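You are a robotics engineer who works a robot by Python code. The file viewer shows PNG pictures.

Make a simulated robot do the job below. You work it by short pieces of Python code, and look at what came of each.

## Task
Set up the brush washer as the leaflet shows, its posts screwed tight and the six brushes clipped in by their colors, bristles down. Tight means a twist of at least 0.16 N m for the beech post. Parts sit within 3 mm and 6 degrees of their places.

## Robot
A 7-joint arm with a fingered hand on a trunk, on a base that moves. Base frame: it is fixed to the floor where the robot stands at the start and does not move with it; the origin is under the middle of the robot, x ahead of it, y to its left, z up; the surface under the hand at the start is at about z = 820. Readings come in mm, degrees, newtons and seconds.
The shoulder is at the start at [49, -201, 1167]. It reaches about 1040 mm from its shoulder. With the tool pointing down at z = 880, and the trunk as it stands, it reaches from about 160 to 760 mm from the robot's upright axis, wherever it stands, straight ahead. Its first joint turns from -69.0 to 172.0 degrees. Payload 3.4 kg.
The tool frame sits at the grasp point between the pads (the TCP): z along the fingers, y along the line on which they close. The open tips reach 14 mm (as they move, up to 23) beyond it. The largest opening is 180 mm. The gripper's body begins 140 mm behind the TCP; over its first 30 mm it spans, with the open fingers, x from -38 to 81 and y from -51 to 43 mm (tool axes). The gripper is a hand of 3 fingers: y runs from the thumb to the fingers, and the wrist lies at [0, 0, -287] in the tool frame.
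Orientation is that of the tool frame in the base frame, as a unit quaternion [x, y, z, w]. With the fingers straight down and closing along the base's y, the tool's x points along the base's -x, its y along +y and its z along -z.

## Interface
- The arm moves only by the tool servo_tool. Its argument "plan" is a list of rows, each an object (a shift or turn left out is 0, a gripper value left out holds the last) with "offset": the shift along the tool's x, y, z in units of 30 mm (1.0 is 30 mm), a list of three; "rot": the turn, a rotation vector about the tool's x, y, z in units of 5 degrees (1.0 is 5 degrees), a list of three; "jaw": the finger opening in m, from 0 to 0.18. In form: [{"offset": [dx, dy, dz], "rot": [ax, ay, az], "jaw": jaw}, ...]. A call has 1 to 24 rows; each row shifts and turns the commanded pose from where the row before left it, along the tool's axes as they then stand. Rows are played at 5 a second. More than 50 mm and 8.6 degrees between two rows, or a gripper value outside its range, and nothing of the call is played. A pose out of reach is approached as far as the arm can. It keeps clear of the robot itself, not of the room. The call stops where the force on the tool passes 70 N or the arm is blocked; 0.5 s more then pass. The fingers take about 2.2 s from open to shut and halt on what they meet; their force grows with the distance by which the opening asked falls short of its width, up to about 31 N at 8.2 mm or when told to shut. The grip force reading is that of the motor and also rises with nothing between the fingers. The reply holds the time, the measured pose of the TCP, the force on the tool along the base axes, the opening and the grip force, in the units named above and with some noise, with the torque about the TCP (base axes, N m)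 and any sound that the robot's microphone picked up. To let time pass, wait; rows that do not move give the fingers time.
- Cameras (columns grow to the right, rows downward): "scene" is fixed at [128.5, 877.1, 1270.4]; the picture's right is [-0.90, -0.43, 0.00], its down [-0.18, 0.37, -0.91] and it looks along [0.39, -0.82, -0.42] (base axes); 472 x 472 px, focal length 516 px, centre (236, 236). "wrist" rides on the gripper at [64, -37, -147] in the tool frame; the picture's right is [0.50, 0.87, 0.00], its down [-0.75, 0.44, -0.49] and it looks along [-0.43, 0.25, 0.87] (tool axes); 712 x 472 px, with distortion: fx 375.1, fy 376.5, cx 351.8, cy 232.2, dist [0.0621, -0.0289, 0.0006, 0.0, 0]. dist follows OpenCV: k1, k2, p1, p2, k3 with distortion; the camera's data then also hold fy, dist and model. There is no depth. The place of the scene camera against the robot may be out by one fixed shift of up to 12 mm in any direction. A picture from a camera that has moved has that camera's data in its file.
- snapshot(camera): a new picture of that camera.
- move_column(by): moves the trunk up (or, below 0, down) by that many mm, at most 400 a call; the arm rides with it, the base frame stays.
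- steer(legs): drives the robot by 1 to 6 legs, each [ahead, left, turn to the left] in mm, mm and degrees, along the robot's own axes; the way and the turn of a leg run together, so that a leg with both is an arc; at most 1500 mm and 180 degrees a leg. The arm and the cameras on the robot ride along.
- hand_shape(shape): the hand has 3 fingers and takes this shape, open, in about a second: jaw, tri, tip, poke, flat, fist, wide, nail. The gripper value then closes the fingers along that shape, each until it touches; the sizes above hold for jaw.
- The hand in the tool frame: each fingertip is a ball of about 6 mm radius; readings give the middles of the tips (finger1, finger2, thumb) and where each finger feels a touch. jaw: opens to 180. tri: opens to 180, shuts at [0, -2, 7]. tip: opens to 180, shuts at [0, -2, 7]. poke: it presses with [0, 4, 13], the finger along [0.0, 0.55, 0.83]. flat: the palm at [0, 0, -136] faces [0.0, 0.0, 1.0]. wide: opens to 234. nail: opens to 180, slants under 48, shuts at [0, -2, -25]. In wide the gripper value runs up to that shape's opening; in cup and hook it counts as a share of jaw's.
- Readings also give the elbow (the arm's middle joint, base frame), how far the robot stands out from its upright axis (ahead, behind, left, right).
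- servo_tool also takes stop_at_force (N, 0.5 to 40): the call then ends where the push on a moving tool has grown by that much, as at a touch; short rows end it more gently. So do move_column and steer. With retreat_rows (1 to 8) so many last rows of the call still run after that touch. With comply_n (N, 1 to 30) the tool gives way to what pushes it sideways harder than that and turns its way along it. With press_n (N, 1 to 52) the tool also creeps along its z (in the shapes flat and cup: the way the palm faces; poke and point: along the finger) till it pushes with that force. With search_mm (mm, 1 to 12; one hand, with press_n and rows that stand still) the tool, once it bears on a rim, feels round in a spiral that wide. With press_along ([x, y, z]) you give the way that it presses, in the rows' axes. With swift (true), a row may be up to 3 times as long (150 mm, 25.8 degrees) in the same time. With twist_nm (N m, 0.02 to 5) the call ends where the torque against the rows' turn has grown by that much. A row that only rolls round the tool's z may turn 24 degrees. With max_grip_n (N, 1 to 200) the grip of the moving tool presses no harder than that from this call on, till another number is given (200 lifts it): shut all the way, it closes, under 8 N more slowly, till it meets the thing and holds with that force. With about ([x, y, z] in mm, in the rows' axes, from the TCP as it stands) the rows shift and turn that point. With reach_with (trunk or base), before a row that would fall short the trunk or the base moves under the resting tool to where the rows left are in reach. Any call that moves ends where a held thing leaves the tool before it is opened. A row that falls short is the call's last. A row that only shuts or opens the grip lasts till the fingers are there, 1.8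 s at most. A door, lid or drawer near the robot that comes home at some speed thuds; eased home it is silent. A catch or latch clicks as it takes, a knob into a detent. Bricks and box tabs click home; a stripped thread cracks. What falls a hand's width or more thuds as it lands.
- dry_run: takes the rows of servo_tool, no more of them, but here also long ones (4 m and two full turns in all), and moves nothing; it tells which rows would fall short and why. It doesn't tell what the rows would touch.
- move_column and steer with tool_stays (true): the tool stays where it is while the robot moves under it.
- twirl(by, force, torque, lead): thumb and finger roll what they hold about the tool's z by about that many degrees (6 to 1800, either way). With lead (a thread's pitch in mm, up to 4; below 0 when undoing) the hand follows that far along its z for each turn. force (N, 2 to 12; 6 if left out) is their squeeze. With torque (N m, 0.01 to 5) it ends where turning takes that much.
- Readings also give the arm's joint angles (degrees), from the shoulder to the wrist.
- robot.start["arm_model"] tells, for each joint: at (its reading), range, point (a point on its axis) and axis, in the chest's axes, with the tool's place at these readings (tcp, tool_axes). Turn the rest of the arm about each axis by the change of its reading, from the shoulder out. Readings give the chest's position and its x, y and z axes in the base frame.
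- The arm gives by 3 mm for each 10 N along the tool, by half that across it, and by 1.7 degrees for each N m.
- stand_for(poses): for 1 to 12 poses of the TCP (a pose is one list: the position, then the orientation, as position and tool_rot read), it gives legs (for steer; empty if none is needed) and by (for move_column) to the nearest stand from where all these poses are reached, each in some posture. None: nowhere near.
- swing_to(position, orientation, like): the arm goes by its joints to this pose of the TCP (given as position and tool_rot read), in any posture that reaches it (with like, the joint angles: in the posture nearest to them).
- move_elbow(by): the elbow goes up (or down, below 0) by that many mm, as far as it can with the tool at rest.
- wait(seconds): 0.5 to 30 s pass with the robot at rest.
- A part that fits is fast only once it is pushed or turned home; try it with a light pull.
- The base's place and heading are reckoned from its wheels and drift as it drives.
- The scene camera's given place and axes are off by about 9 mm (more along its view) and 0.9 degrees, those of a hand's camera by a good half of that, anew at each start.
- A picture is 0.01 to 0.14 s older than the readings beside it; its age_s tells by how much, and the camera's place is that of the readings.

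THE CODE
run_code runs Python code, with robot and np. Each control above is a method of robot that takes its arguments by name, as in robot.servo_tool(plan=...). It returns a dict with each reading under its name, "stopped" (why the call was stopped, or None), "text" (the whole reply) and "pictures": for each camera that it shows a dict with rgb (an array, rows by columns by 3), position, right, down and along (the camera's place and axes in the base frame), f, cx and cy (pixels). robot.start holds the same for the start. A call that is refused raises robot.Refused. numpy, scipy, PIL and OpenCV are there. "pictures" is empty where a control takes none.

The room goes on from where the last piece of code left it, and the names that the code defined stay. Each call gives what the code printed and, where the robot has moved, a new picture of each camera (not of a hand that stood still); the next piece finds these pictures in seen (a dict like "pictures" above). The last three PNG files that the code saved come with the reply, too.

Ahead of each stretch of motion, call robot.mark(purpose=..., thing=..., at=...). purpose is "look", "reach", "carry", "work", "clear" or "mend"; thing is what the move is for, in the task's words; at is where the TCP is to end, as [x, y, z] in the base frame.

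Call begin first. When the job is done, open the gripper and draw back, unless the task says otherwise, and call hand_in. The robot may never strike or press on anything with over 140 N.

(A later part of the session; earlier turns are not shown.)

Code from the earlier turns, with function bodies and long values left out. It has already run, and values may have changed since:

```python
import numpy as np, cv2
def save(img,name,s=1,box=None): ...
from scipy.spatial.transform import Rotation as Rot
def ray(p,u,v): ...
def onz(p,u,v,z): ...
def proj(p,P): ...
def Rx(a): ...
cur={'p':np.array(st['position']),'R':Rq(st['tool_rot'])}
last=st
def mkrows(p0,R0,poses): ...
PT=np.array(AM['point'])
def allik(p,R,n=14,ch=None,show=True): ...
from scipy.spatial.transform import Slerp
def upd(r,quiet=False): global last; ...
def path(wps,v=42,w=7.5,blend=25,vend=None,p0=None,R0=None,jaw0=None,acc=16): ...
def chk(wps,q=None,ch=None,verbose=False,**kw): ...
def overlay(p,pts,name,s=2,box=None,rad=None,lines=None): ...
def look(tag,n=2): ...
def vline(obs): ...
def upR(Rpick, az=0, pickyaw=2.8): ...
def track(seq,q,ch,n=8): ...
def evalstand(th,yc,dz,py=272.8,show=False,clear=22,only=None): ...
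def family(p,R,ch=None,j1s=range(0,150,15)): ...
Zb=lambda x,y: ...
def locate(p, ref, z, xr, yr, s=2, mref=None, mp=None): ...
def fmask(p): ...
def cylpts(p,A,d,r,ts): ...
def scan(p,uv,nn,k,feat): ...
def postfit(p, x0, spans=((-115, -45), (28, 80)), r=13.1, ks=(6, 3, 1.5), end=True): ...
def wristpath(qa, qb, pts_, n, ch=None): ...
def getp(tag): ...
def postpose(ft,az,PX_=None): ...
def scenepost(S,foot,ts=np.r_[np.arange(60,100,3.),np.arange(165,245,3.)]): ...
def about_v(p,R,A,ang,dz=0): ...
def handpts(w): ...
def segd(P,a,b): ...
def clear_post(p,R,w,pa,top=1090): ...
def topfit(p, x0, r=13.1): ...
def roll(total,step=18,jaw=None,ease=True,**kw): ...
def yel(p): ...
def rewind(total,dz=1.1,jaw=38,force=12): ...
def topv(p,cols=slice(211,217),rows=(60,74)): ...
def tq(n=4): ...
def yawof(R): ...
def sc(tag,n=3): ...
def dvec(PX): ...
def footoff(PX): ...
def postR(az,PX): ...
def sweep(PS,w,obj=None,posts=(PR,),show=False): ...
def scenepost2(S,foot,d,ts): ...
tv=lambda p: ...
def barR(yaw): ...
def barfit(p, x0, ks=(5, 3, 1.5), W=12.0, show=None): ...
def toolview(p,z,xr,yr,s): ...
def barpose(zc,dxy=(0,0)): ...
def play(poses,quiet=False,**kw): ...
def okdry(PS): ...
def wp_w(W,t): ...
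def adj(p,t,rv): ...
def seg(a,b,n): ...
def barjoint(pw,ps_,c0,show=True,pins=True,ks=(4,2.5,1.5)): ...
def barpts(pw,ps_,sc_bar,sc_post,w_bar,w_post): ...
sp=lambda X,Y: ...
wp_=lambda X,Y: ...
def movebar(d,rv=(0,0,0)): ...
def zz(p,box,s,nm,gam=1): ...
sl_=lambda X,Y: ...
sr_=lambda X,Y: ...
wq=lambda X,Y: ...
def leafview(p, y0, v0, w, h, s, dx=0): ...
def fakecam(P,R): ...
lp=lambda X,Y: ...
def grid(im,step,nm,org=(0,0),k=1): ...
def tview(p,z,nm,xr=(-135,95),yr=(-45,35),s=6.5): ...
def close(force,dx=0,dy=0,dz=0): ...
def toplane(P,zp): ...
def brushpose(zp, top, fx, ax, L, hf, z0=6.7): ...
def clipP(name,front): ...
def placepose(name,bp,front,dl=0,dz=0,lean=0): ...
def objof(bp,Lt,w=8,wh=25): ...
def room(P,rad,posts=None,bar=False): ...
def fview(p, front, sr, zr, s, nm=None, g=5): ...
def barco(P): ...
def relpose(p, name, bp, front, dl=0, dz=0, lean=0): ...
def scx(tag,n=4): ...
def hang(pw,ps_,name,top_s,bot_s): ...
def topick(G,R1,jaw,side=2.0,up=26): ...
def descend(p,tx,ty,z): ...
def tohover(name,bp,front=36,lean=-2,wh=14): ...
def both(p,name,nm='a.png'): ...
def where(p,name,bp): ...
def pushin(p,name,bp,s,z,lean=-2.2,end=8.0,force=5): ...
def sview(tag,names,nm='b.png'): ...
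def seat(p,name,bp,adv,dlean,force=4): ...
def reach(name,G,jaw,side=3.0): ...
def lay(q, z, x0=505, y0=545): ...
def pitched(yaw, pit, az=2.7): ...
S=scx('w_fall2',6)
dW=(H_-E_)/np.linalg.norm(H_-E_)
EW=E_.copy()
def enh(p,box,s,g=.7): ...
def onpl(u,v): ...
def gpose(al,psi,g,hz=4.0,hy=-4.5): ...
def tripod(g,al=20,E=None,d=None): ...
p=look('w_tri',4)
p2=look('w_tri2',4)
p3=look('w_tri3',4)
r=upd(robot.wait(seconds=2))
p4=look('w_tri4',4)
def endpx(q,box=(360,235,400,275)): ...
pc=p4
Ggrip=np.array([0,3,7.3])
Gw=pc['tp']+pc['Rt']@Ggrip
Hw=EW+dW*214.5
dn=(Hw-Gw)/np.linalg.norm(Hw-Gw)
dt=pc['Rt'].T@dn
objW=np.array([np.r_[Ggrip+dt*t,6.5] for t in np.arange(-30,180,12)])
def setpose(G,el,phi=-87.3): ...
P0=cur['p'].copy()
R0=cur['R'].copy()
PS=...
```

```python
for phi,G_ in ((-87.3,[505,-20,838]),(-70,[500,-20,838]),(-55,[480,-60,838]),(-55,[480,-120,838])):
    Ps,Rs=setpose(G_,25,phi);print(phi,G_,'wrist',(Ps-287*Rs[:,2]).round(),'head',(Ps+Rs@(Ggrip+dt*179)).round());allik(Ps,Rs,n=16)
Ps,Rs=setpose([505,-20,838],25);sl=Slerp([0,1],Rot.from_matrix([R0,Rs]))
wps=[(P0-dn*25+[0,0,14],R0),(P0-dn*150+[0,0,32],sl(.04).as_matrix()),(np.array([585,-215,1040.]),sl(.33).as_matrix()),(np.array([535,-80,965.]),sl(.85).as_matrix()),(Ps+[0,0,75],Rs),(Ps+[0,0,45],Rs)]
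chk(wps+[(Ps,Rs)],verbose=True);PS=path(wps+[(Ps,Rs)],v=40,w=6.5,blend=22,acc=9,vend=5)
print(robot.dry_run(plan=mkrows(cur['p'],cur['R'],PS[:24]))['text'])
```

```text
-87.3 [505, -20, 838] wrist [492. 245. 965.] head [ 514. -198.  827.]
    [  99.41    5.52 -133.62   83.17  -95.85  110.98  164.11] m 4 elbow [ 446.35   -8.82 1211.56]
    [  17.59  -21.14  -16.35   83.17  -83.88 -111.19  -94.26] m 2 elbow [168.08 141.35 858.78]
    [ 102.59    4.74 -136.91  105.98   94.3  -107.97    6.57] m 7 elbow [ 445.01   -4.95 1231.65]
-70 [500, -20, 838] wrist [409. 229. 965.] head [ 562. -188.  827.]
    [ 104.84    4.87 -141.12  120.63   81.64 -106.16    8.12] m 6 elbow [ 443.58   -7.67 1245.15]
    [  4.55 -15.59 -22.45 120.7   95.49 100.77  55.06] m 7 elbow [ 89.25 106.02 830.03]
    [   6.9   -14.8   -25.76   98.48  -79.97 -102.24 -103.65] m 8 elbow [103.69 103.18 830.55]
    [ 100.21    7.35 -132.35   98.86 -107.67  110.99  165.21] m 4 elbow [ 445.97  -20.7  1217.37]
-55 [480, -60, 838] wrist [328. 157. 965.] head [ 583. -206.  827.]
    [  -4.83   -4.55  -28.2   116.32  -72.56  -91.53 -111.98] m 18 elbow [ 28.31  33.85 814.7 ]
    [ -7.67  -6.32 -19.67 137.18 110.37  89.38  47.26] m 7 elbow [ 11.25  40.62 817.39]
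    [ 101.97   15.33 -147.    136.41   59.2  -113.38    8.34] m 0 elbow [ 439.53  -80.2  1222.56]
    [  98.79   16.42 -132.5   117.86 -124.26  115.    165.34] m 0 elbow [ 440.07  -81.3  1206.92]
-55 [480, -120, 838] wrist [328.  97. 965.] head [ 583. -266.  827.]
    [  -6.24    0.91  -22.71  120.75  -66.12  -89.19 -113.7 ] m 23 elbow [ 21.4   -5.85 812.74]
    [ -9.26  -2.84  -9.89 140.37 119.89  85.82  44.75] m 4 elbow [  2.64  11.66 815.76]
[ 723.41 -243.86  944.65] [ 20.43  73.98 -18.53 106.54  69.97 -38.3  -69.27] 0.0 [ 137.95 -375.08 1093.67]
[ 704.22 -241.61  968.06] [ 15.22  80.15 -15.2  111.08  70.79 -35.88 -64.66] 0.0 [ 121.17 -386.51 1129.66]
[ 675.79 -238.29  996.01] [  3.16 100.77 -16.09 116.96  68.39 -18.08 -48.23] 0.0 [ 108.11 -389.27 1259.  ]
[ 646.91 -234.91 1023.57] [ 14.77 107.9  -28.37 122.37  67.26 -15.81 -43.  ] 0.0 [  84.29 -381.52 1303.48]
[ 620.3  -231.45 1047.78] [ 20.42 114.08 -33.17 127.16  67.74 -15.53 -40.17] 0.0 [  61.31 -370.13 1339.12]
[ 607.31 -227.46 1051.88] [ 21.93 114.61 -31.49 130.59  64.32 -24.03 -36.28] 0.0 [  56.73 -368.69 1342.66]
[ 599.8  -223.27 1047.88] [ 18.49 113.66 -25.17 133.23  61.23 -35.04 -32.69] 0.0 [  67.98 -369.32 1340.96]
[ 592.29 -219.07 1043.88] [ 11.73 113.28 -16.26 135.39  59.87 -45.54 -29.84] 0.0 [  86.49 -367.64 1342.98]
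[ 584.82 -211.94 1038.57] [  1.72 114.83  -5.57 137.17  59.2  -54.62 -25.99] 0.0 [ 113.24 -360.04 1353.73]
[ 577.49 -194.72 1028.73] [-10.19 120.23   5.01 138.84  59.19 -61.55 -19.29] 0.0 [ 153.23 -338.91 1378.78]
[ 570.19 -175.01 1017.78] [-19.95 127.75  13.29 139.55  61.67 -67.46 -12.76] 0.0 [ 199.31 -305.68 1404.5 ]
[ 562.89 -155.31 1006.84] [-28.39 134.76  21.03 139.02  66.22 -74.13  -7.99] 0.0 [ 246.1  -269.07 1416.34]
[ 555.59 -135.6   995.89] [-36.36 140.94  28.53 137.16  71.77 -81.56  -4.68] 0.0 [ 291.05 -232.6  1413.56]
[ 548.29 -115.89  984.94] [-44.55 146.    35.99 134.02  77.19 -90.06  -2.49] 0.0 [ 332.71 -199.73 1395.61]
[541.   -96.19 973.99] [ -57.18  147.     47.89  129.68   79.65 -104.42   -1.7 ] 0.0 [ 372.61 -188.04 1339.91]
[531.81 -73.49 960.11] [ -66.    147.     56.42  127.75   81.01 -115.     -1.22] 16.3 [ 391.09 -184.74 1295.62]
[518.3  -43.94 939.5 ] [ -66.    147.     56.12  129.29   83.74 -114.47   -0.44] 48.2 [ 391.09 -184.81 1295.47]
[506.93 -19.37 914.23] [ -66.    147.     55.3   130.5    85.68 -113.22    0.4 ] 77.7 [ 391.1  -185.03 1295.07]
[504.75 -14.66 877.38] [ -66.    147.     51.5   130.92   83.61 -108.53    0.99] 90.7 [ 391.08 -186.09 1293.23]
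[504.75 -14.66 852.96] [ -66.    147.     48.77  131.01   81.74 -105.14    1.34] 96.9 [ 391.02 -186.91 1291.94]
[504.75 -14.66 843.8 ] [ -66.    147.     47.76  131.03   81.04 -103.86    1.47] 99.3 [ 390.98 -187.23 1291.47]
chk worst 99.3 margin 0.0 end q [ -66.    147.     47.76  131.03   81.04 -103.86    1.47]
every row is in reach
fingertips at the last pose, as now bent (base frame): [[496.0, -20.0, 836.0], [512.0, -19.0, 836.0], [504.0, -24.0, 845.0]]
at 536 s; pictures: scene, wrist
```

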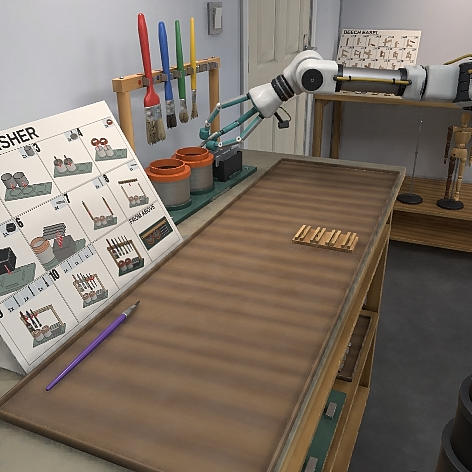

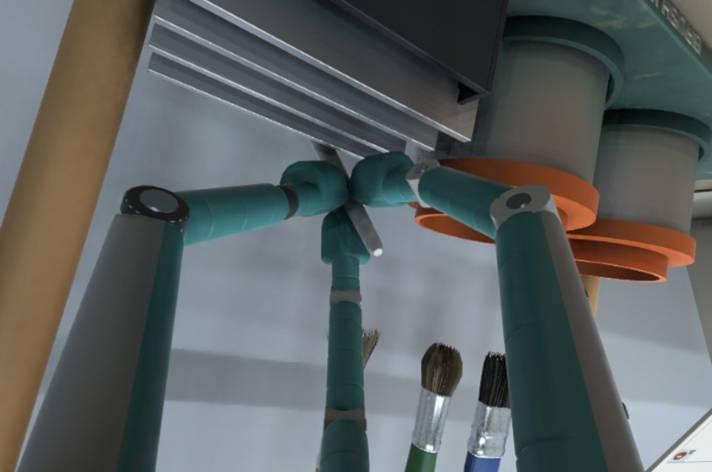

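```python
for nm,uv in dict(farback=(281,160),farfront=(404,168),rack1=(292,241),rack2=(352,251),rack3=(358,236),rack4=(303,227),back=(185,243)).items(): print(nm,onz(S,*uv,828).round())
for phi,G_ in ((92.7,[520,-230,838]),(75,[490,-230,838])):
    Ps,Rs=setpose(G_,25,phi);print(phi,G_,'wrist',(Ps-287*Rs[:,2]).round(),'head',(Ps+Rs@(Ggrip+dt*179)).round())
    sl=Slerp([0,1],Rot.from_matrix([R0,Rs]))
    wps=[(P0-dn*25+[0,0,14],R0),(P0-dn*150+[0,0,32],sl(.03).as_matrix()),(np.array([560,-235,1045.]),sl(.3).as_matrix()),(np.array([G_[0]+5,G_[1]-3,965.]),sl(.8).as_matrix()),(Ps+[0,0,70],Rs),(Ps+[0,0,35],Rs)]
    PS=path(wps,v=38,w=7.5,blend=22,acc=8,vend=5);print(len(PS));sweep(PS[8:],6,objW);chk(wps+[(Ps,Rs)],verbose=(phi>90));print(okdry(PS+[(Ps,Rs,None)]))
    for x in PS[4::2]: print(x[0].round(),(x[0]+x[1]@(Ggrip+dt*179)).round(),(x[0]-287*x[1][:,2]).round())
```

```text
farback [ 623. -460.  828.]
farfront [ 293. -524.  828.]
rack1 [412.  22. 828.]
rack2 [296.  16. 828.]
rack3 [302. -53. 828.]
rack4 [414. -49. 828.]
back [597. 115. 828.]
92.7 [520, -230, 838] wrist [ 533. -495.  965.] head [511. -52. 827.]
30
{'leaf': 182, 'wall': 117, 'jars': 48, 'post': 117, 'z': 856, 'bar': 73, 'hung': -11}
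[ 723.25 -243.84  944.9 ] [ 20.4   74.03 -18.5  106.58  69.98 -38.29 -69.24] 0.0 [ 137.81 -375.19 1093.95]
[ 703.63 -241.54  968.71] [ 14.4   80.7  -14.82 111.06  71.68 -34.71 -65.47] 0.0 [ 119.61 -387.3  1132.76]
[ 674.59 -238.15  997.16] [  5.15 101.41 -19.23 116.65  71.16 -14.38 -52.11] 0.0 [ 105.3  -388.99 1262.68]
[ 645.15 -234.71 1025.26] [ 14.79 109.59 -31.45 121.66  70.02  -8.11 -47.95] 0.0 [  81.51 -378.92 1312.67]
[ 618.47 -231.85 1049.18] [ 19.02 116.69 -37.69 125.65  70.83  -2.08 -47.81] 0.0 [  59.41 -364.37 1352.87]
[ 604.73 -231.69 1053.56] [ 20.02 119.34 -42.77 126.28  68.19   5.8  -51.35] 0.0 [  50.69 -358.24 1365.8 ]
[ 595.1  -232.4  1051.72] [ 20.42 119.75 -47.48 125.22  63.38  13.6  -55.19] 0.0 [  47.49 -358.08 1365.91]
[ 585.48 -233.12 1049.88] [ 20.82 119.46 -51.6  123.45  58.22  20.81 -58.7 ] 0.0 [  45.58 -359.76 1362.27]
[ 575.86 -233.83 1048.04] [ 21.16 118.68 -55.05 121.08  53.11  27.57 -62.12] 0.0 [  44.94 -362.57 1356.14]
[ 566.24 -234.54 1046.19] [ 21.39 117.55 -57.81 118.22  48.21  33.98 -65.5 ] 0.0 [  45.5  -366.05 1348.29]
[ 559.06 -234.89 1042.04] [ 21.26 115.64 -59.5  114.64  43.44  39.81 -68.85] 0.0 [  48.99 -371.05 1336.32]
[ 555.42 -234.74 1034.54] [ 20.58 112.79 -59.92 110.26  38.61  45.03 -72.01] 0.0 [  55.91 -377.37 1319.2 ]
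[ 552.03 -234.54 1026.79] [ 19.72 109.75 -59.53 105.52  33.74  50.07 -74.92] 0.0 [  63.49 -383.04 1300.77]
[ 548.65 -234.35 1019.05] [ 18.79 106.53 -58.42 100.49  28.68  54.96 -77.56] 0.0 [  71.21 -387.84 1281.08]
[ 545.26 -234.16 1011.31] [ 17.92 103.1  -56.59  95.23  23.3   59.74 -79.89] 0.0 [  78.87 -391.67 1259.85]
[ 541.87 -233.96 1003.57] [ 17.26  99.39 -54.09  89.75  17.41  64.46 -81.85] 0.0 [  86.36 -394.35 1236.74]
[ 538.49 -233.77  995.83] [ 17.1   95.32 -51.03  84.08  10.83  69.25 -83.43] 0.0 [  93.85 -395.56 1211.42]
[ 535.1  -233.58  988.08] [ 17.9   90.86 -47.75  78.29   3.45  74.28 -84.73] 0.0 [ 101.92 -394.84 1184.01]
[ 531.71 -233.38  980.34] [ 20.16  86.2  -44.98  72.52  -4.41  79.66 -86.14] 0.0 [ 111.77 -391.71 1156.36]
[ 528.32 -233.19  972.6 ] [ 23.88  81.84 -43.51  67.07 -11.98  85.24 -88.39] 0.0 [ 124.27 -386.47 1132.33]
[ 525.34 -233.13  964.02] [ 28.5   78.03 -43.47  61.98 -18.79  90.69 -91.87] 0.0 [ 139.37 -379.88 1113.73]
[ 523.83 -233.58  952.38] [ 33.64  74.46 -44.71  56.76 -25.05  95.86 -96.69] 0.0 [ 157.4  -371.91 1099.12]
[ 522.68 -234.14  940.  ] [  38.69   71.53  -46.94   52.03  -30.48  100.29 -102.68] 0.0 [ 175.56 -364.01 1090.34]
[ 521.53 -234.71  927.61] [  43.33   69.26  -49.82   48.06  -35.17  103.75 -109.45] 0.0 [ 192.17 -356.91 1086.38]
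[ 520.52 -235.21  911.84] [  46.9    67.41  -53.05   44.79  -38.78  105.86 -116.36] 0.0 [ 205.87 -350.58 1083.94]
[ 520.25 -235.34  878.04] [  47.37   64.92  -56.31   40.48  -39.51  105.99 -121.78] 0.0 [ 216.21 -341.89 1072.51]
[ 520.25 -235.34  853.14] [  47.53   62.9   -59.06   36.8   -39.    105.95 -125.  ] 0.0 [ 223.92 -334.37 1062.99]
[ 520.25 -235.34  843.8 ] [  48.     62.19  -61.15   35.31  -38.13  105.86 -126.41] 0.0 [ 227.34 -331.44 1060.22]
chk worst 0.0 margin 9.0 end q [  48.     62.19  -61.15   35.31  -38.13  105.86 -126.41]
True
[ 656. -236. 1015.] [ 805. -245.  907.] [ 433. -320. 1175.]
[ 610. -231. 1054.] [ 766. -234.  954.] [ 384. -324. 1204.]
[ 591. -233. 1051.] [ 759. -215.  976.] [ 362. -354. 1175.]
[ 572. -234. 1047.] [ 744. -191.  996.] [ 350. -385. 1148.]
[ 557. -235. 1039.] [ 726. -165. 1010.] [ 351. -416. 1121.]
[ 551. -234. 1024.] [ 708. -137. 1013.] [ 367. -444. 1092.]
[ 544. -234. 1008.] [ 682. -111. 1011.] [ 390. -468. 1070.]
[ 537. -234.  993.] [ 650.  -88. 1003.] [ 417. -487. 1054.]
[ 531. -233.  978.] [614. -69. 990.] [ 446. -499. 1046.]
[ 525. -233.  960.] [576. -56. 968.] [ 476. -504. 1042.]
[ 522. -234.  936.] [541. -51. 933.] [ 508. -503. 1036.]
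[ 520. -235.  911.] [514. -51. 896.] [ 530. -496. 1030.]
[ 520. -235.  884.] [511. -52. 867.] [ 533. -495. 1005.]
75 [490, -230, 838] wrist [ 421. -486.  965.] head [536. -57. 827.]
28
{'leaf': 176, 'wall': 120, 'jars': 47, 'post': 112, 'z': 856, 'bar': 83, 'hung': -7}
chk worst 0.0 margin 17.1 end q [  25.52   83.37  -60.75   69.43  -12.19   75.83 -126.35]
True
[ 654. -236. 1016.] [ 804. -246.  908.] [ 432. -318. 1178.]
[ 609. -231. 1054.] [ 764. -236.  954.] [ 383. -321. 1207.]
[ 588. -233. 1050.] [ 755. -220.  974.] [ 358. -346. 1181.]
[ 566. -235. 1046.] [ 740. -200.  992.] [ 341. -373. 1158.]
[ 550. -235. 1033.] [ 722. -175.  999.] [ 336. -399. 1130.]
[ 537. -234. 1016.] [ 699. -148.  999.] [ 340. -424. 1103.]
[ 523. -234.  999.] [ 670. -122.  993.] [ 348. -446. 1082.]
[ 509. -233.  982.] [635. -98. 982.] [ 361. -464. 1067.]
[ 496. -233.  965.] [597. -78. 964.] [ 376. -477. 1057.]
[ 492. -234.  939.] [565. -64. 932.] [ 400. -485. 1044.]
[ 489. -235.  912.] [539. -58. 897.] [ 419. -487. 1031.]
[ 489. -235.  884.] [536. -57. 867.] [ 421. -486. 1005.]
at 536 s; pictures: scene, wrist
```

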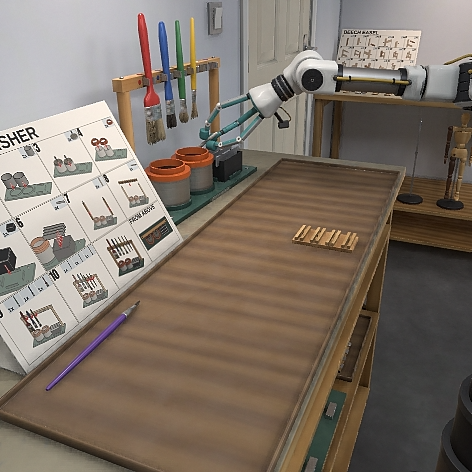

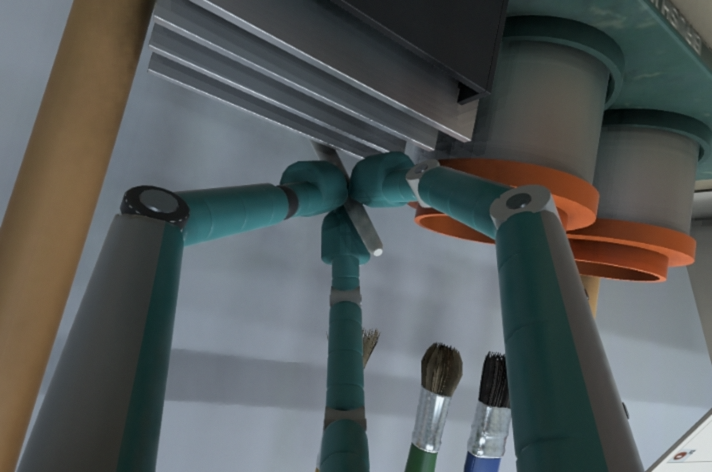

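```python
def bframe(az,el):
    a,e=np.radians([az,el]);d=np.array([np.cos(e)*np.cos(a),np.cos(e)*np.sin(a),-np.sin(e)]);l=np.array([-np.sin(a),np.cos(a),0]);return np.array([d,l,np.cross(d,l)]).T
az0=np.degrees(np.arctan2(dn[1],dn[0]));el0=np.degrees(np.arcsin(-dn[2]));M0=bframe(az0,el0).T@R0
def bpose(G,az,el,ro):
    R=bframe(az,el)@Rx(ro)@M0;return np.array(G,float)-R@Ggrip,R
for ro in(-90,90): print(ro,bpose([0,0,0],62,3,ro)[1].round(2))
G0=P0+R0@Ggrip
AZS=62;GS=np.array([462,-262,838.])
def mkpath(sg):
    return [bpose(G0-dn*25+[0,0,14],az0,el0,0),bpose(G0-dn*155+[0,0,30],az0,el0,sg*3),bpose([535,-252,1025],8,31,sg*28),bpose([478,-262,955],43,15,sg*68),bpose(GS+[0,0,62],AZS,3,sg*90),bpose(GS+[0,0,30],AZS,3,sg*90)]
sg=-1 if bpose([0,0,0],62,3,-90)[1][2,1]<0 else 1
wps=mkpath(sg);Ps,Rs=bpose(GS,AZS,3,sg*90)
PS=path(wps,v=38,w=7.8,blend=22,acc=8,vend=5);print(len(PS));sweep(PS[3:],6,objW);sweep(PS[8:],6,objW);chk(wps+[(Ps,Rs)],verbose=True);print(okdry(PS+[(Ps,Rs,None)]))
for x in PS[2::2]: print(x[0].round(),(x[0]+x[1]@(Ggrip+dt*179)).round(),(x[0]-287*x[1][:,2]).round())
```

```text
-90 [[ 0.88 -0.18  0.44]
 [-0.47 -0.37  0.8 ]
 [ 0.02 -0.91 -0.41]]
90 [[-0.89 -0.16  0.44]
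 [ 0.46 -0.27  0.84]
 [-0.02  0.95  0.31]]
27
{'leaf': 215, 'wall': 50, 'jars': 4, 'post': 85, 'z': 853, 'bar': 72, 'hung': 25}
{'leaf': 215, 'wall': 153, 'jars': 24, 'post': 106, 'z': 853, 'bar': 126, 'hung': 43}
[ 723.19 -243.83  944.97] [ 20.38  74.04 -18.49 106.6   69.98 -38.29 -69.23] 0.0 [ 137.76 -375.23 1094.03]
[ 703.33 -241.51  968.8 ] [ 14.77  80.6  -14.96 111.12  71.53 -35.32 -65.2 ] 0.0 [ 120.13 -387.15 1132.34]
[ 673.78 -238.05  997.05] [  3.81 101.93 -17.46 116.85  71.64 -15.85 -51.42] 0.0 [ 107.14 -388.12 1266.32]
[ 643.82 -234.54 1024.96] [ 13.5  110.18 -28.75 122.07  72.95 -11.28 -48.68] 0.0 [  83.97 -377.18 1317.61]
[ 615.42 -232.03 1049.2 ] [ 15.63 119.58 -32.97 126.37  79.16  -5.14 -51.34] 0.0 [  65.85 -354.78 1372.94]
[ 596.14 -235.3  1051.88] [  8.03 131.   -36.84 127.    75.04  10.75 -49.35] 0.0 [  81.85 -313.93 1435.58]
[ 580.27 -240.73 1046.51] [  7.36 132.97 -41.62 125.94  65.31  17.28 -48.58] 0.0 [  82.14 -306.97 1444.13]
[ 564.39 -246.17 1041.13] [  8.01 133.38 -45.7  124.58  56.66  21.66 -49.33] 0.0 [  77.68 -306.52 1445.02]
[ 548.52 -251.6  1035.76] [  9.12 133.28 -49.24 123.02  48.79  25.22 -50.85] 0.0 [  71.6  -308.14 1443.42]
[ 534.12 -256.35 1030.  ] [ 10.76 132.47 -52.31 121.4   41.74  27.98 -53.23] 0.0 [  64.   -312.62 1438.16]
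[ 525.97 -258.2  1022.59] [ 13.48 129.83 -55.   119.76  36.04  29.54 -57.32] 0.0 [  54.29 -324.39 1422.61]
[ 519.57 -259.24 1014.72] [ 16.2  127.05 -57.56 117.93  31.09  31.3  -61.96] 0.0 [  46.28 -335.8  1405.46]
[ 513.18 -260.28 1006.85] [ 18.62 124.6  -59.95 115.92  26.62  33.46 -66.76] 0.0 [  40.43 -345.1  1389.7 ]
[ 506.78 -261.32  998.98] [ 20.79 122.4  -62.11 113.76  22.54  35.88 -71.69] 0.0 [  36.32 -352.83 1375.13]
[ 500.39 -262.35  991.11] [ 22.74 120.4  -64.04 111.52  18.76  38.44 -76.72] 0.0 [  33.64 -359.34 1361.64]
[ 493.99 -263.39  983.24] [ 24.49 118.55 -65.72 109.22  15.23  41.07 -81.81] 0.0 [  32.12 -364.88 1349.09]
[ 487.59 -264.43  975.36] [ 26.08 116.83 -67.17 106.91  11.85  43.7  -86.94] 0.0 [  31.52 -369.64 1337.4 ]
[ 481.2  -265.47  967.49] [ 27.56 115.21 -68.42 104.63   8.59  46.28 -92.1 ] 0.0 [  31.62 -373.74 1326.47]
[ 475.61 -266.22  958.3 ] [ 29.75 113.24 -70.5  102.39   6.25  48.78 -98.22] 0.0 [  31.51 -378.39 1312.61]
[ 471.69 -266.39  946.39] [  33.08  110.48  -74.36   99.88    5.9    51.62 -106.35] 0.0 [  32.21 -384.12 1292.77]
[ 467.97 -266.49  934.15] [  35.85  107.7   -77.98   96.96    5.99   54.93 -114.7 ] 0.0 [  35.94 -388.76 1273.73]
[ 464.26 -266.59  921.9 ] [  37.88  104.93  -81.02   93.66    6.1    58.61 -122.88] 0.0 [  42.38 -392.32 1255.86]
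[ 460.71 -266.69  908.29] [  39.16  102.05  -83.5    90.05    6.18   62.35 -130.64] 0.0 [  51.21 -394.92 1238.48]
[ 459.35 -266.72  878.18] [  38.92   98.58  -85.97   86.81    7.3    63.54 -136.12] 0.0 [  63.74 -396.65 1218.66]
[ 459.35 -266.72  853.13] [  37.95   96.11  -87.25   84.77    8.57   63.42 -138.67] 0.0 [  72.89 -397.   1204.64]
[ 459.35 -266.72  843.74] [  37.16   95.16  -87.32   83.95    9.12   63.42 -139.63] 0.0 [  76.5  -396.94 1199.29]
chk worst 0.0 margin 13.6 end q [  37.16   95.16  -87.32   83.95    9.12   63.42 -139.63]
True
[ 703. -241.  969.] [ 849. -254.  857.] [ 482. -321. 1135.]
[ 653. -236. 1016.] [ 799. -248.  904.] [ 434. -315. 1184.]
[ 603. -233. 1054.] [ 751. -242.  943.] [ 387. -317. 1223.]
[ 570. -244. 1043.] [ 723. -238.  940.] [ 365. -346. 1217.]
[ 537. -256. 1031.] [ 692. -231.  934.] [ 347. -372. 1212.]
[ 520. -259. 1016.] [ 679. -214.  933.] [ 335. -393. 1189.]
[ 507. -261.  999.] [ 664. -192.  930.] [ 329. -413. 1166.]
[ 494. -263.  983.] [ 642. -170.  923.] [ 328. -432. 1146.]
[ 480. -266.  966.] [ 614. -150.  913.] [ 330. -448. 1129.]
[ 471. -266.  943.] [ 589. -130.  905.] [ 328. -467. 1091.]
[ 463. -267.  918.] [ 561. -112.  897.] [ 330. -487. 1045.]
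[ 459. -267.  891.] [ 546. -104.  877.] [ 334. -496. 1010.]
[ 459. -267.  874.] [ 546. -104.  859.] [ 334. -496.  992.]
at 536 s; pictures: scene, wrist
```

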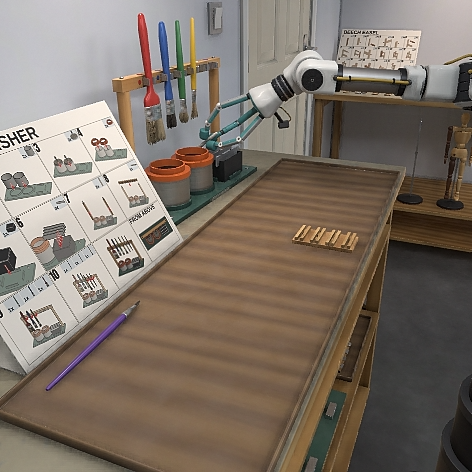

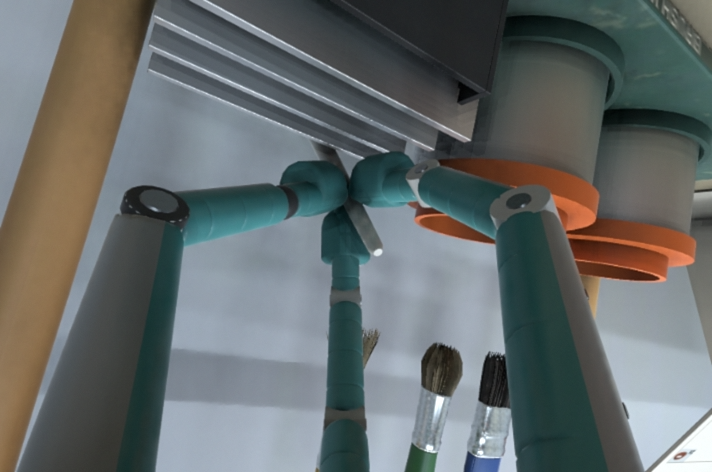

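```python
AZS=-87.3;GS=np.array([520,-40,838.]);ELS=11
wps=[bpose(G0-dn*25+[0,0,14],az0,el0,0),bpose(G0-dn*160+[0,0,30],az0-1,el0,-3),bpose([598,-222,1052],-38,38,-32),bpose([570,-150,1010],-68,33,-62),bpose([530,-60,935],-84,18,-85),bpose(GS+[0,0,62],AZS,ELS,-90),bpose(GS+[0,0,42],AZS,ELS,-90)]
Ps,Rs=bpose(GS,AZS,ELS,-90)
PS=path(wps,v=38,w=7.5,blend=22,acc=8,vend=5);print(len(PS));sweep(PS[3:],6,objW);sweep(PS[8:],6,objW);print(okdry(PS),okdry(PS+[(Ps,Rs,None)]));allik(Ps,Rs)
for x in PS[2::2]: 
    W_=x[0]-287*x[1][:,2];print(x[0].round(),(x[0]+x[1]@(Ggrip+dt*179)).round(),W_.round(),np.linalg.norm(W_-[66,-7,1167]).round())
chk(wps+[(Ps,Rs)],verbose=True)
```

```text
22
{'leaf': 87, 'wall': 48, 'jars': 4, 'post': 61, 'z': 841, 'bar': 72, 'hung': 27}
{'leaf': 87, 'wall': 149, 'jars': 24, 'post': 61, 'z': 841, 'bar': 110, 'hung': 62}
True True
    [  20.8   -20.63  -12.74   86.6   -77.63 -111.07  -99.4 ] m 2 elbow [188.14 137.15 863.93]
    [ 100.92   13.62 -129.15   86.49  -99.03  107.95  159.65] m 7 elbow [ 442.44  -61.56 1222.84]
    [ 104.08   13.16 -133.92  109.14   89.46 -105.29    1.83] m 10 elbow [ 440.84  -60.36 1241.77]
[ 704. -242.  968.] [ 850. -254.  856.] [ 483. -321. 1134.] 523.0
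[ 656. -236. 1014.] [ 801. -249.  901.] [ 436. -313. 1181.] 480.0
[ 608. -230. 1057.] [ 752. -249.  943.] [ 390. -298. 1230.] 440.0
[ 598. -226. 1059.] [ 728. -283.  940.] [ 392. -235. 1258.] 408.0
[ 590. -214. 1052.] [ 698. -307.  936.] [ 408. -160. 1268.] 388.0
[ 576. -175. 1031.] [ 656. -298.  919.] [ 436.  -66. 1257.] 386.0
[ 560. -132. 1004.] [ 611. -280.  905.] [ 467.   26. 1224.] 406.0
[539. -81. 962.] [ 568. -248.  887.] [ 489.  120. 1160.] 442.0
[524. -44. 920.] [ 536. -222.  871.] [ 507.  190. 1086.] 490.0
[520. -35. 891.] [ 528. -216.  851.] [ 512.  207. 1045.] 509.0
[ 723.2  -243.83  944.97] [ 20.38  74.04 -18.49 106.6   69.98 -38.29 -69.23] 0.0 [ 137.76 -375.22 1094.03]
[ 703.3  -241.5   968.75] [ 14.69  80.6  -14.94 111.18  71.29 -35.3  -64.92] 0.0 [ 120.05 -387.15 1132.29]
[ 673.66 -238.01  996.9 ] [  4.12 101.8  -17.96 117.02  69.83 -15.92 -49.59] 0.0 [ 106.68 -388.35 1265.36]
[ 643.62 -234.47 1024.7 ] [ 14.7  109.48 -29.86 122.35  69.4  -12.04 -45.41] 0.0 [  82.14 -378.85 1312.76]
[ 615.34 -231.05 1050.6 ] [ 20.15 116.44 -35.15 127.15  70.92  -9.83 -43.88] 0.0 [  57.28 -364.62 1352.3 ]
[ 603.2  -228.75 1059.23] [ 25.64 115.53 -35.81 130.7   66.   -19.72 -39.48] 0.0 [  44.52 -367.69 1344.28]
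[ 599.58 -227.03 1058.74] [ 24.47 113.27 -30.74 133.33  60.44 -32.3  -34.06] 0.0 [  53.4  -371.96 1334.22]
[ 595.96 -225.31 1058.26] [ 18.69 111.38 -21.86 135.44  57.82 -44.51 -30.59] 0.0 [  71.64 -373.9  1328.75]
[ 591.37 -218.28 1054.76] [  6.87 110.66  -8.07 137.13  56.98 -56.16 -27.09] 0.0 [ 100.66 -371.64 1329.31]
[ 584.7  -199.87 1044.81] [ -7.88 116.66   5.58 138.32  58.78 -62.97 -20.29] 0.0 [ 142.03 -350.8  1361.51]
[ 577.76 -179.97 1034.02] [-17.72 125.55  14.02 138.36  63.43 -67.47 -13.77] 0.0 [ 187.25 -314.97 1398.74]
[ 570.79 -160.03 1023.17] [-25.79 133.22  21.7  137.07  69.81 -73.    -9.46] 0.0 [ 232.69 -276.81 1418.03]
[ 562.2  -137.37 1007.68] [-33.94 139.7   29.13 134.97  75.85 -79.5   -6.38] 0.0 [ 278.84 -239.5  1418.97]
[ 551.71 -111.53  986.8 ] [-42.64 145.62  36.17 132.1   81.01 -86.64  -3.91] 0.0 [ 325.07 -202.19 1403.41]
[541.15 -85.56 965.7 ] [ -56.42  147.     48.64  127.82   83.12 -100.64   -2.78] 0.0 [ 370.67 -187.9  1344.26]
[530.9  -60.55 943.63] [ -66.    147.     56.9   125.66   83.69 -110.04   -2.82] 15.3 [ 391.08 -184.61 1295.86]
[522.78 -41.86 915.41] [ -66.    147.     54.83  126.68   84.98 -108.91   -3.11] 46.1 [ 391.1  -185.16 1294.84]
[519.91 -35.44 878.87] [ -66.    147.     50.97  127.29   83.51 -104.85   -2.71] 64.1 [ 391.07 -186.25 1292.97]
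[519.91 -35.44 853.83] [ -66.    147.     48.06  127.5    81.65 -101.25   -2.22] 70.7 [ 390.99 -187.14 1291.61]
[519.91 -35.44 844.44] [-66.   147.    46.98 127.56  80.95 -99.9   -2.04] 73.3 [ 390.95 -187.48 1291.11]
chk worst 73.3 margin 0.0 end q [-66.   147.    46.98 127.56  80.95 -99.9   -2.04]
at 536 s; pictures: scene, wrist
```

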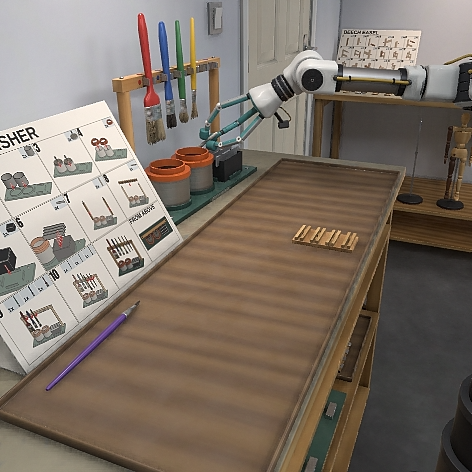

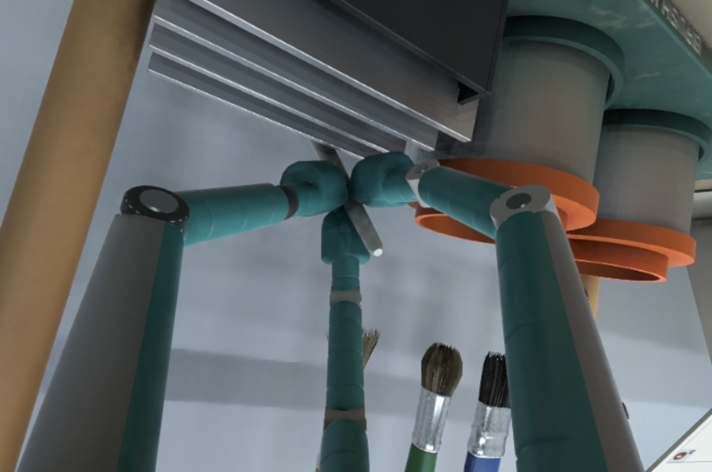

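```python
wps=wps[:5]+[bpose(GS+[0,0,72],AZS,ELS,-90),bpose(GS+[0,0,56],AZS,ELS,-90)]
PS=path(wps,v=38,w=7.5,blend=22,acc=8,vend=5);print(len(PS));assert okdry(PS+[(Ps,Rs,None)])
robot.mark(purpose='mend',thing='white brush',at=list(map(float,Ps)))
r=play(PS);print(r['fingertips'],r.get('touch'),r.get('heard'))
p=look('w_over',6);Gw=p['tp']+p['Rt']@Ggrip;dd=p['Rt']@dt
overlay(p,[],'a.png',s=3,box=(180,0,520,330),lines=[[Gw+dd*k for k in range(-36,180,12)]])
S=scx('w_over_s');overlay(S,[],'b.png',s=6,box=(150,110,350,280),lines=[[Gw-dd*36,Gw+dd*179]])
```

```text
22
t 543.2 stop None p [516.8, -37.8, 899.6] F [-0.4, 0.4, 0.0] T [-0.01, 0.01, 0.0] open 5.0 gf 4.8 q [113.0, 15.3, -131.5, 115.8, 94.7, -107.6, 1.4]
   touch : [[3.7, 3.7, 6.8], [-3.8, 3.2, 6.6], [0.0, 1.5, 6.8]]
   joints allow a turn about the tool's z of : [170.0, -170.0]
  err [-3.11 -2.36 -0.84] [ 0.15 -0.01  0.43] rows 22
[[7.5, 4.2, 6.4], [-7.9, 3.9, 6.9], [-0.1, -4.1, 6.4]] [[3.7, 3.7, 6.8], [-3.8, 3.2, 6.6], [0.0, 1.5, 6.8]] None
at 543 s; pictures: scene, wrist, a.png, b.png
```

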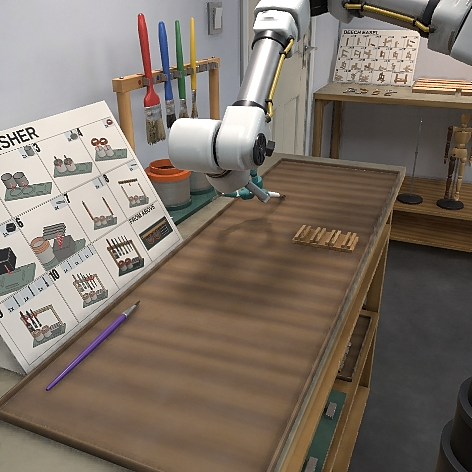

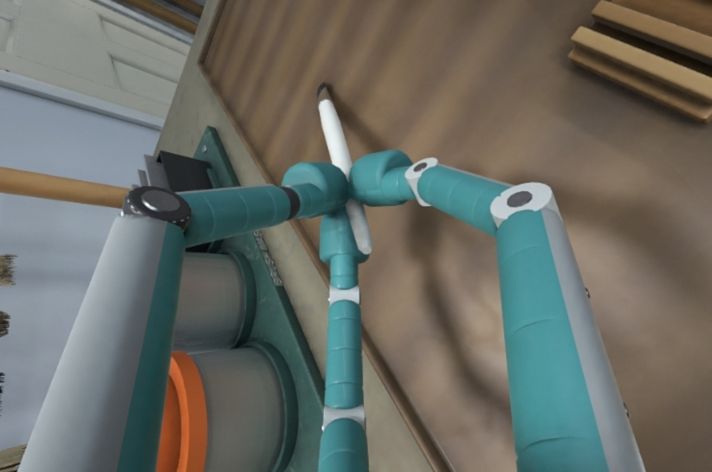

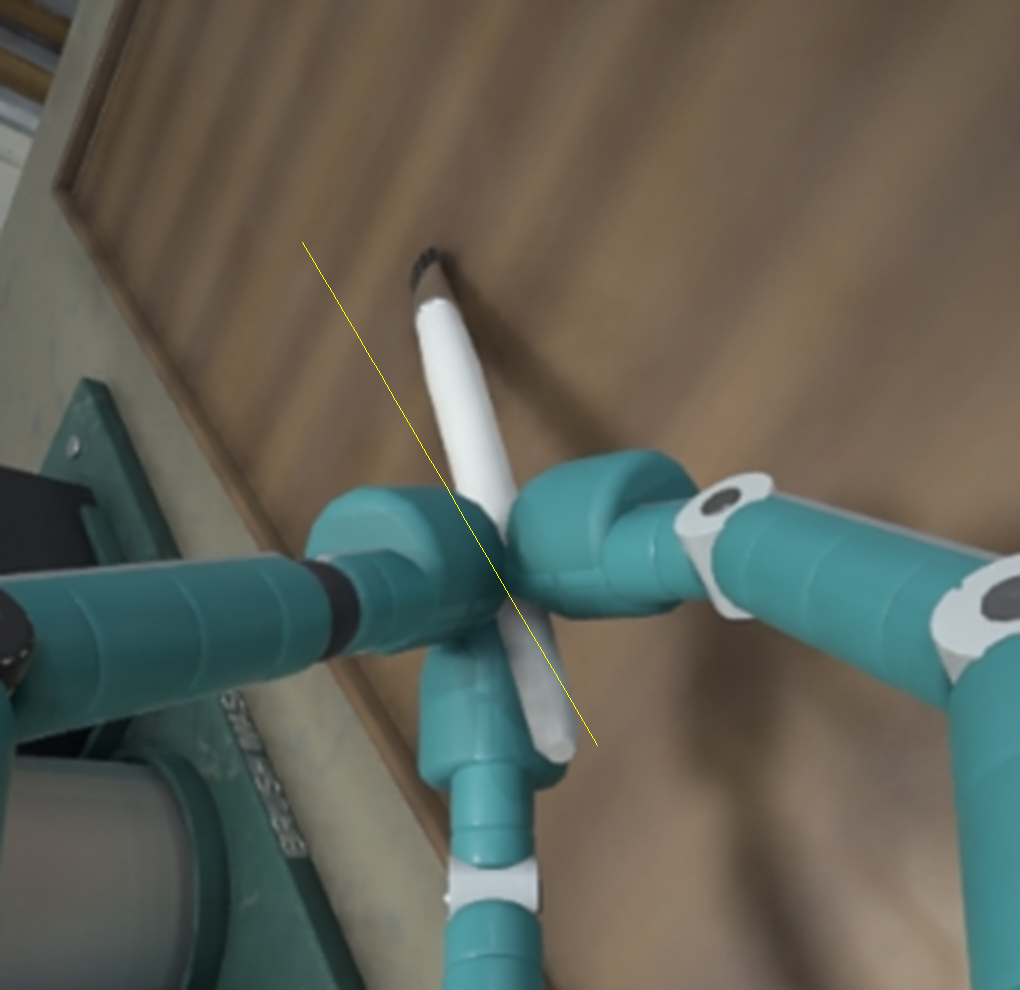

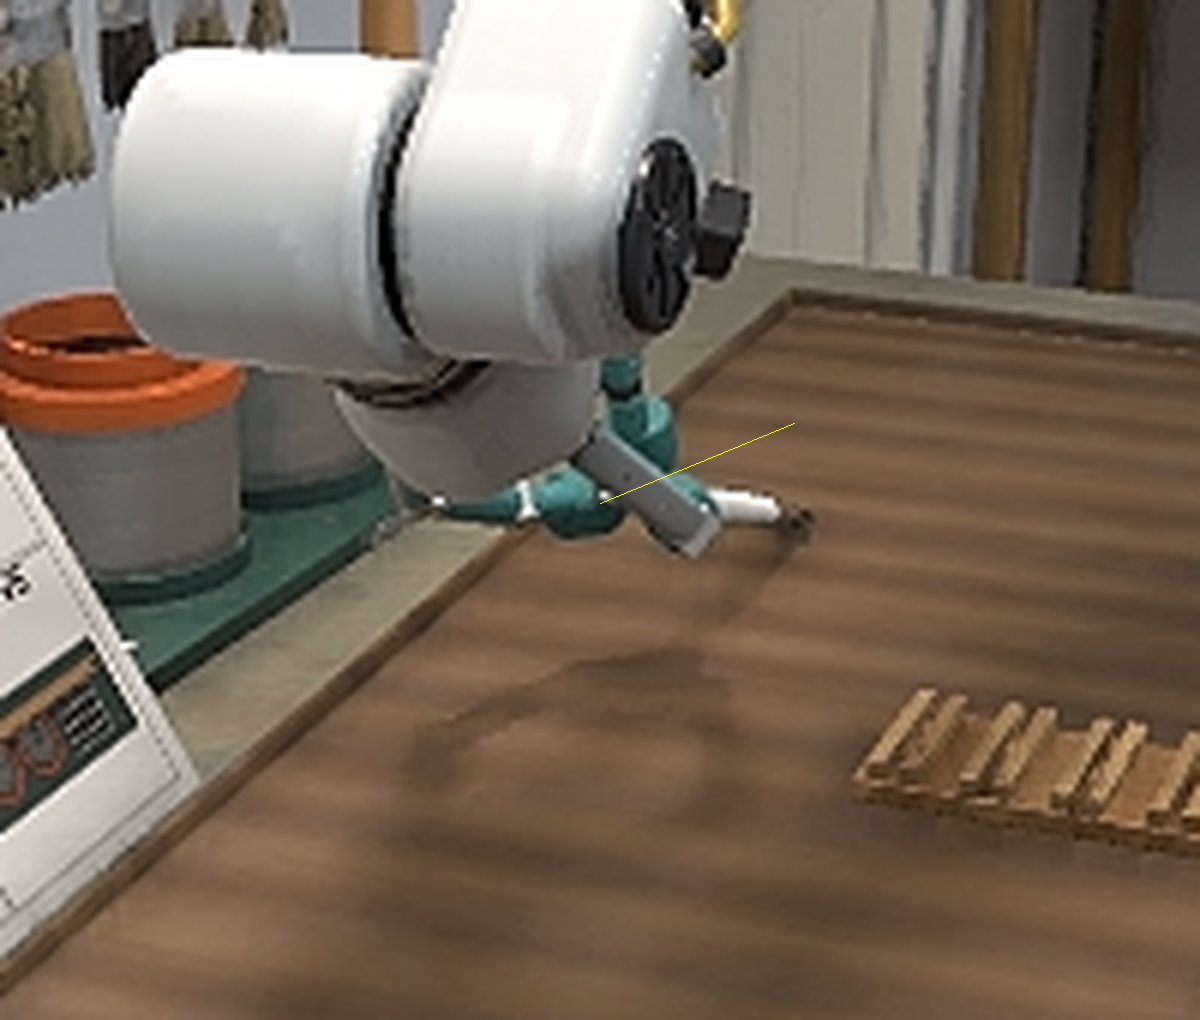

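```python
Hh_=onz(p,180+427/3-.5,262/3-.5,828);print(Hh_,np.linalg.norm(Hh_-Gw),Gw)
hd=(Hh_-Gw)*[1,1,0];Lh=np.linalg.norm(Hh_-Gw);hd/=np.linalg.norm(hd);print(np.degrees(np.arctan2(hd[1],hd[0])))
ps=[]
for z in (886,875,864,855,848,843,839.5,837,835.5):
    Gn=Hh_-hd*np.sqrt(Lh**2-(z-828)**2);Gn[2]=z;ps.append((cur['p']+Gn-Gw,cur['R']))
sweep(ps,5);assert okdry(ps)
r=play(ps,stop_at_force=3);print(r['force'],r.get('touch'))
p=look('w_low',6);overlay(p,[],'a.png',s=3,box=(180,0,520,330));print(p['tp']+p['Rt']@Ggrip)
```

```text
[ 515.4  -203.17  828.  ] 173.262659753866 [517.06 -42.69 893.28]
-90.59464240022133
{'leaf': 60, 'wall': 286, 'jars': 126, 'post': 192, 'z': 826, 'bar': 216, 'hung': 184}
t 546.3 stop None p [519.4, -23.2, 843.4] F [-0.3, 0.9, -0.4] T [-0.01, 0.02, 0.02] open 6.0 gf 5.3 q [106.1, 12.0, -133.1, 110.7, 91.5, -105.7, 3.2]
   touch : [[4.7, 4.2, 7.0], [-3.3, 4.4, 5.8], [0.2, -0.4, 8.1]]
   joints allow a turn about the tool's z of : [170.0, -170.0]
  err [-0.64 -0.37  0.74] [ 0.15 -0.01  0.43] rows 9
[-0.3, 0.9, -0.4] [[4.7, 4.2, 7.0], [-3.3, 4.4, 5.8], [0.2, -0.4, 8.1]]
[519.26 -28.67 836.81]
at 546 s; pictures: scene, wrist, a.png
```

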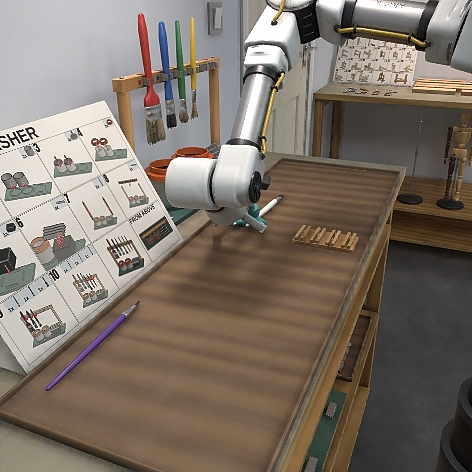

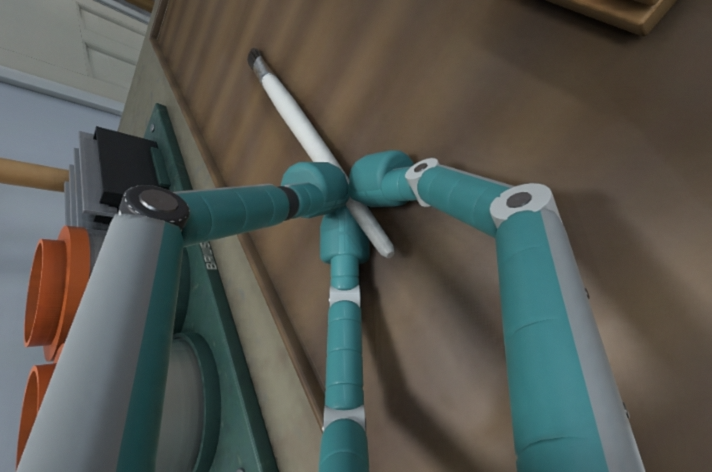

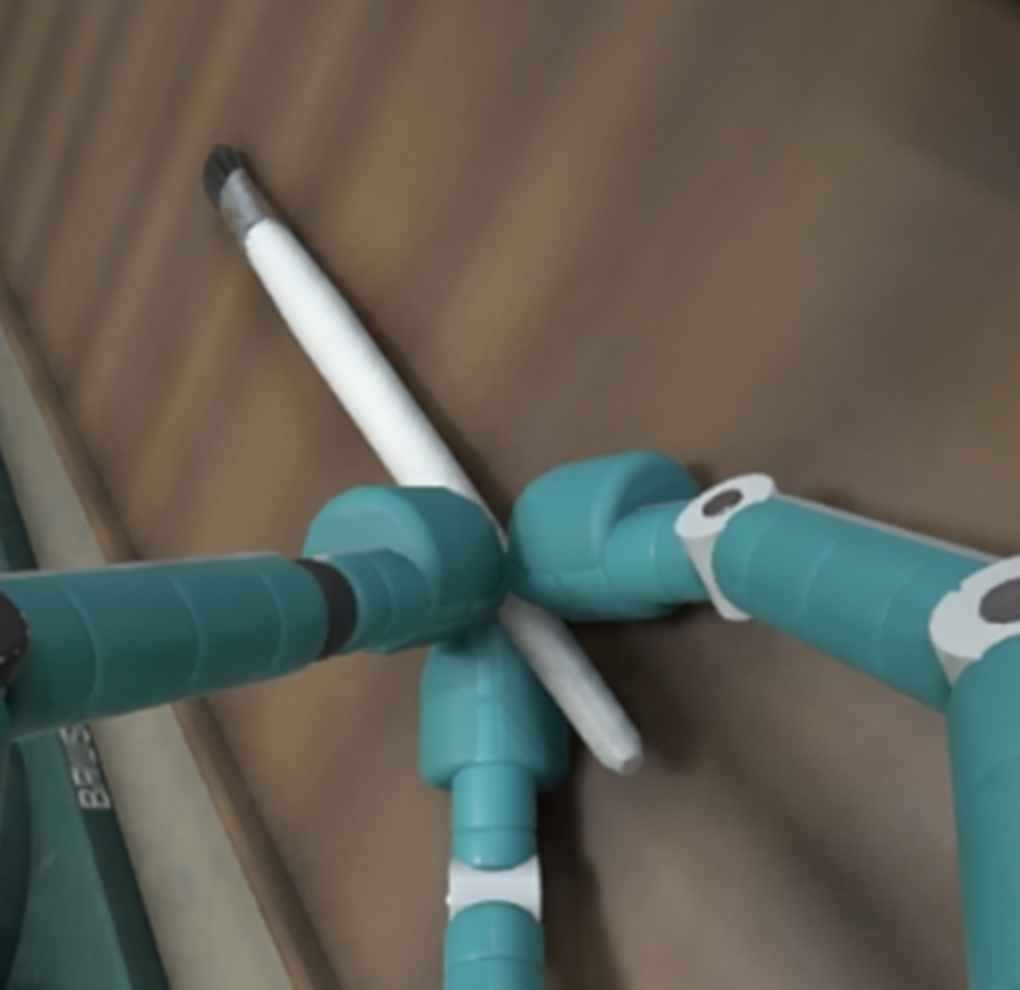

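```python
robot.mark(purpose='mend',thing='white brush',at=list(map(float,cur['p']+[0,0,22])))
Pc=cur['p'].copy();Rc_=cur['R'].copy()
r=play([(Pc+[0,0,1.0],Rc_,14),(Pc+[0,0,2.5],Rc_,20),(Pc+[0,0,3.5],Rc_,26),(Pc+[0,0,4],Rc_),(Pc+[0,0,4.5],Rc_),(Pc+[0,0,10],Rc_),(Pc+[0,0,18],Rc_),(Pc+[0,0,22],Rc_)]);print(r['fingertips'],r.get('heard'))
p=look('w_free',8);overlay(p,[],'a.png',s=3,box=(180,0,520,330));save(enh(p,(235,20,325,110),11,.8),'b.png')
```

```text
t 549.2 stop None p [520.4, -24.6, 864.8] F [0.0, -0.4, 0.6] T [0.02, 0.03, -0.04] open 25.9 gf 0.2 q [108.4, 13.0, -131.8, 112.2, 92.8, -106.9, 2.5]
   joints allow a turn about the tool's z of : [170.0, -170.0]
  err [ 0.36 -1.77  0.14] [ 0.31 -0.27  0.44] rows 8
[[17.3, 9.6, 6.9], [-15.9, 8.9, 7.4], [0.3, -19.2, 6.3]] None
at 549 s; pictures: scene, wrist, a.png, b.png
```

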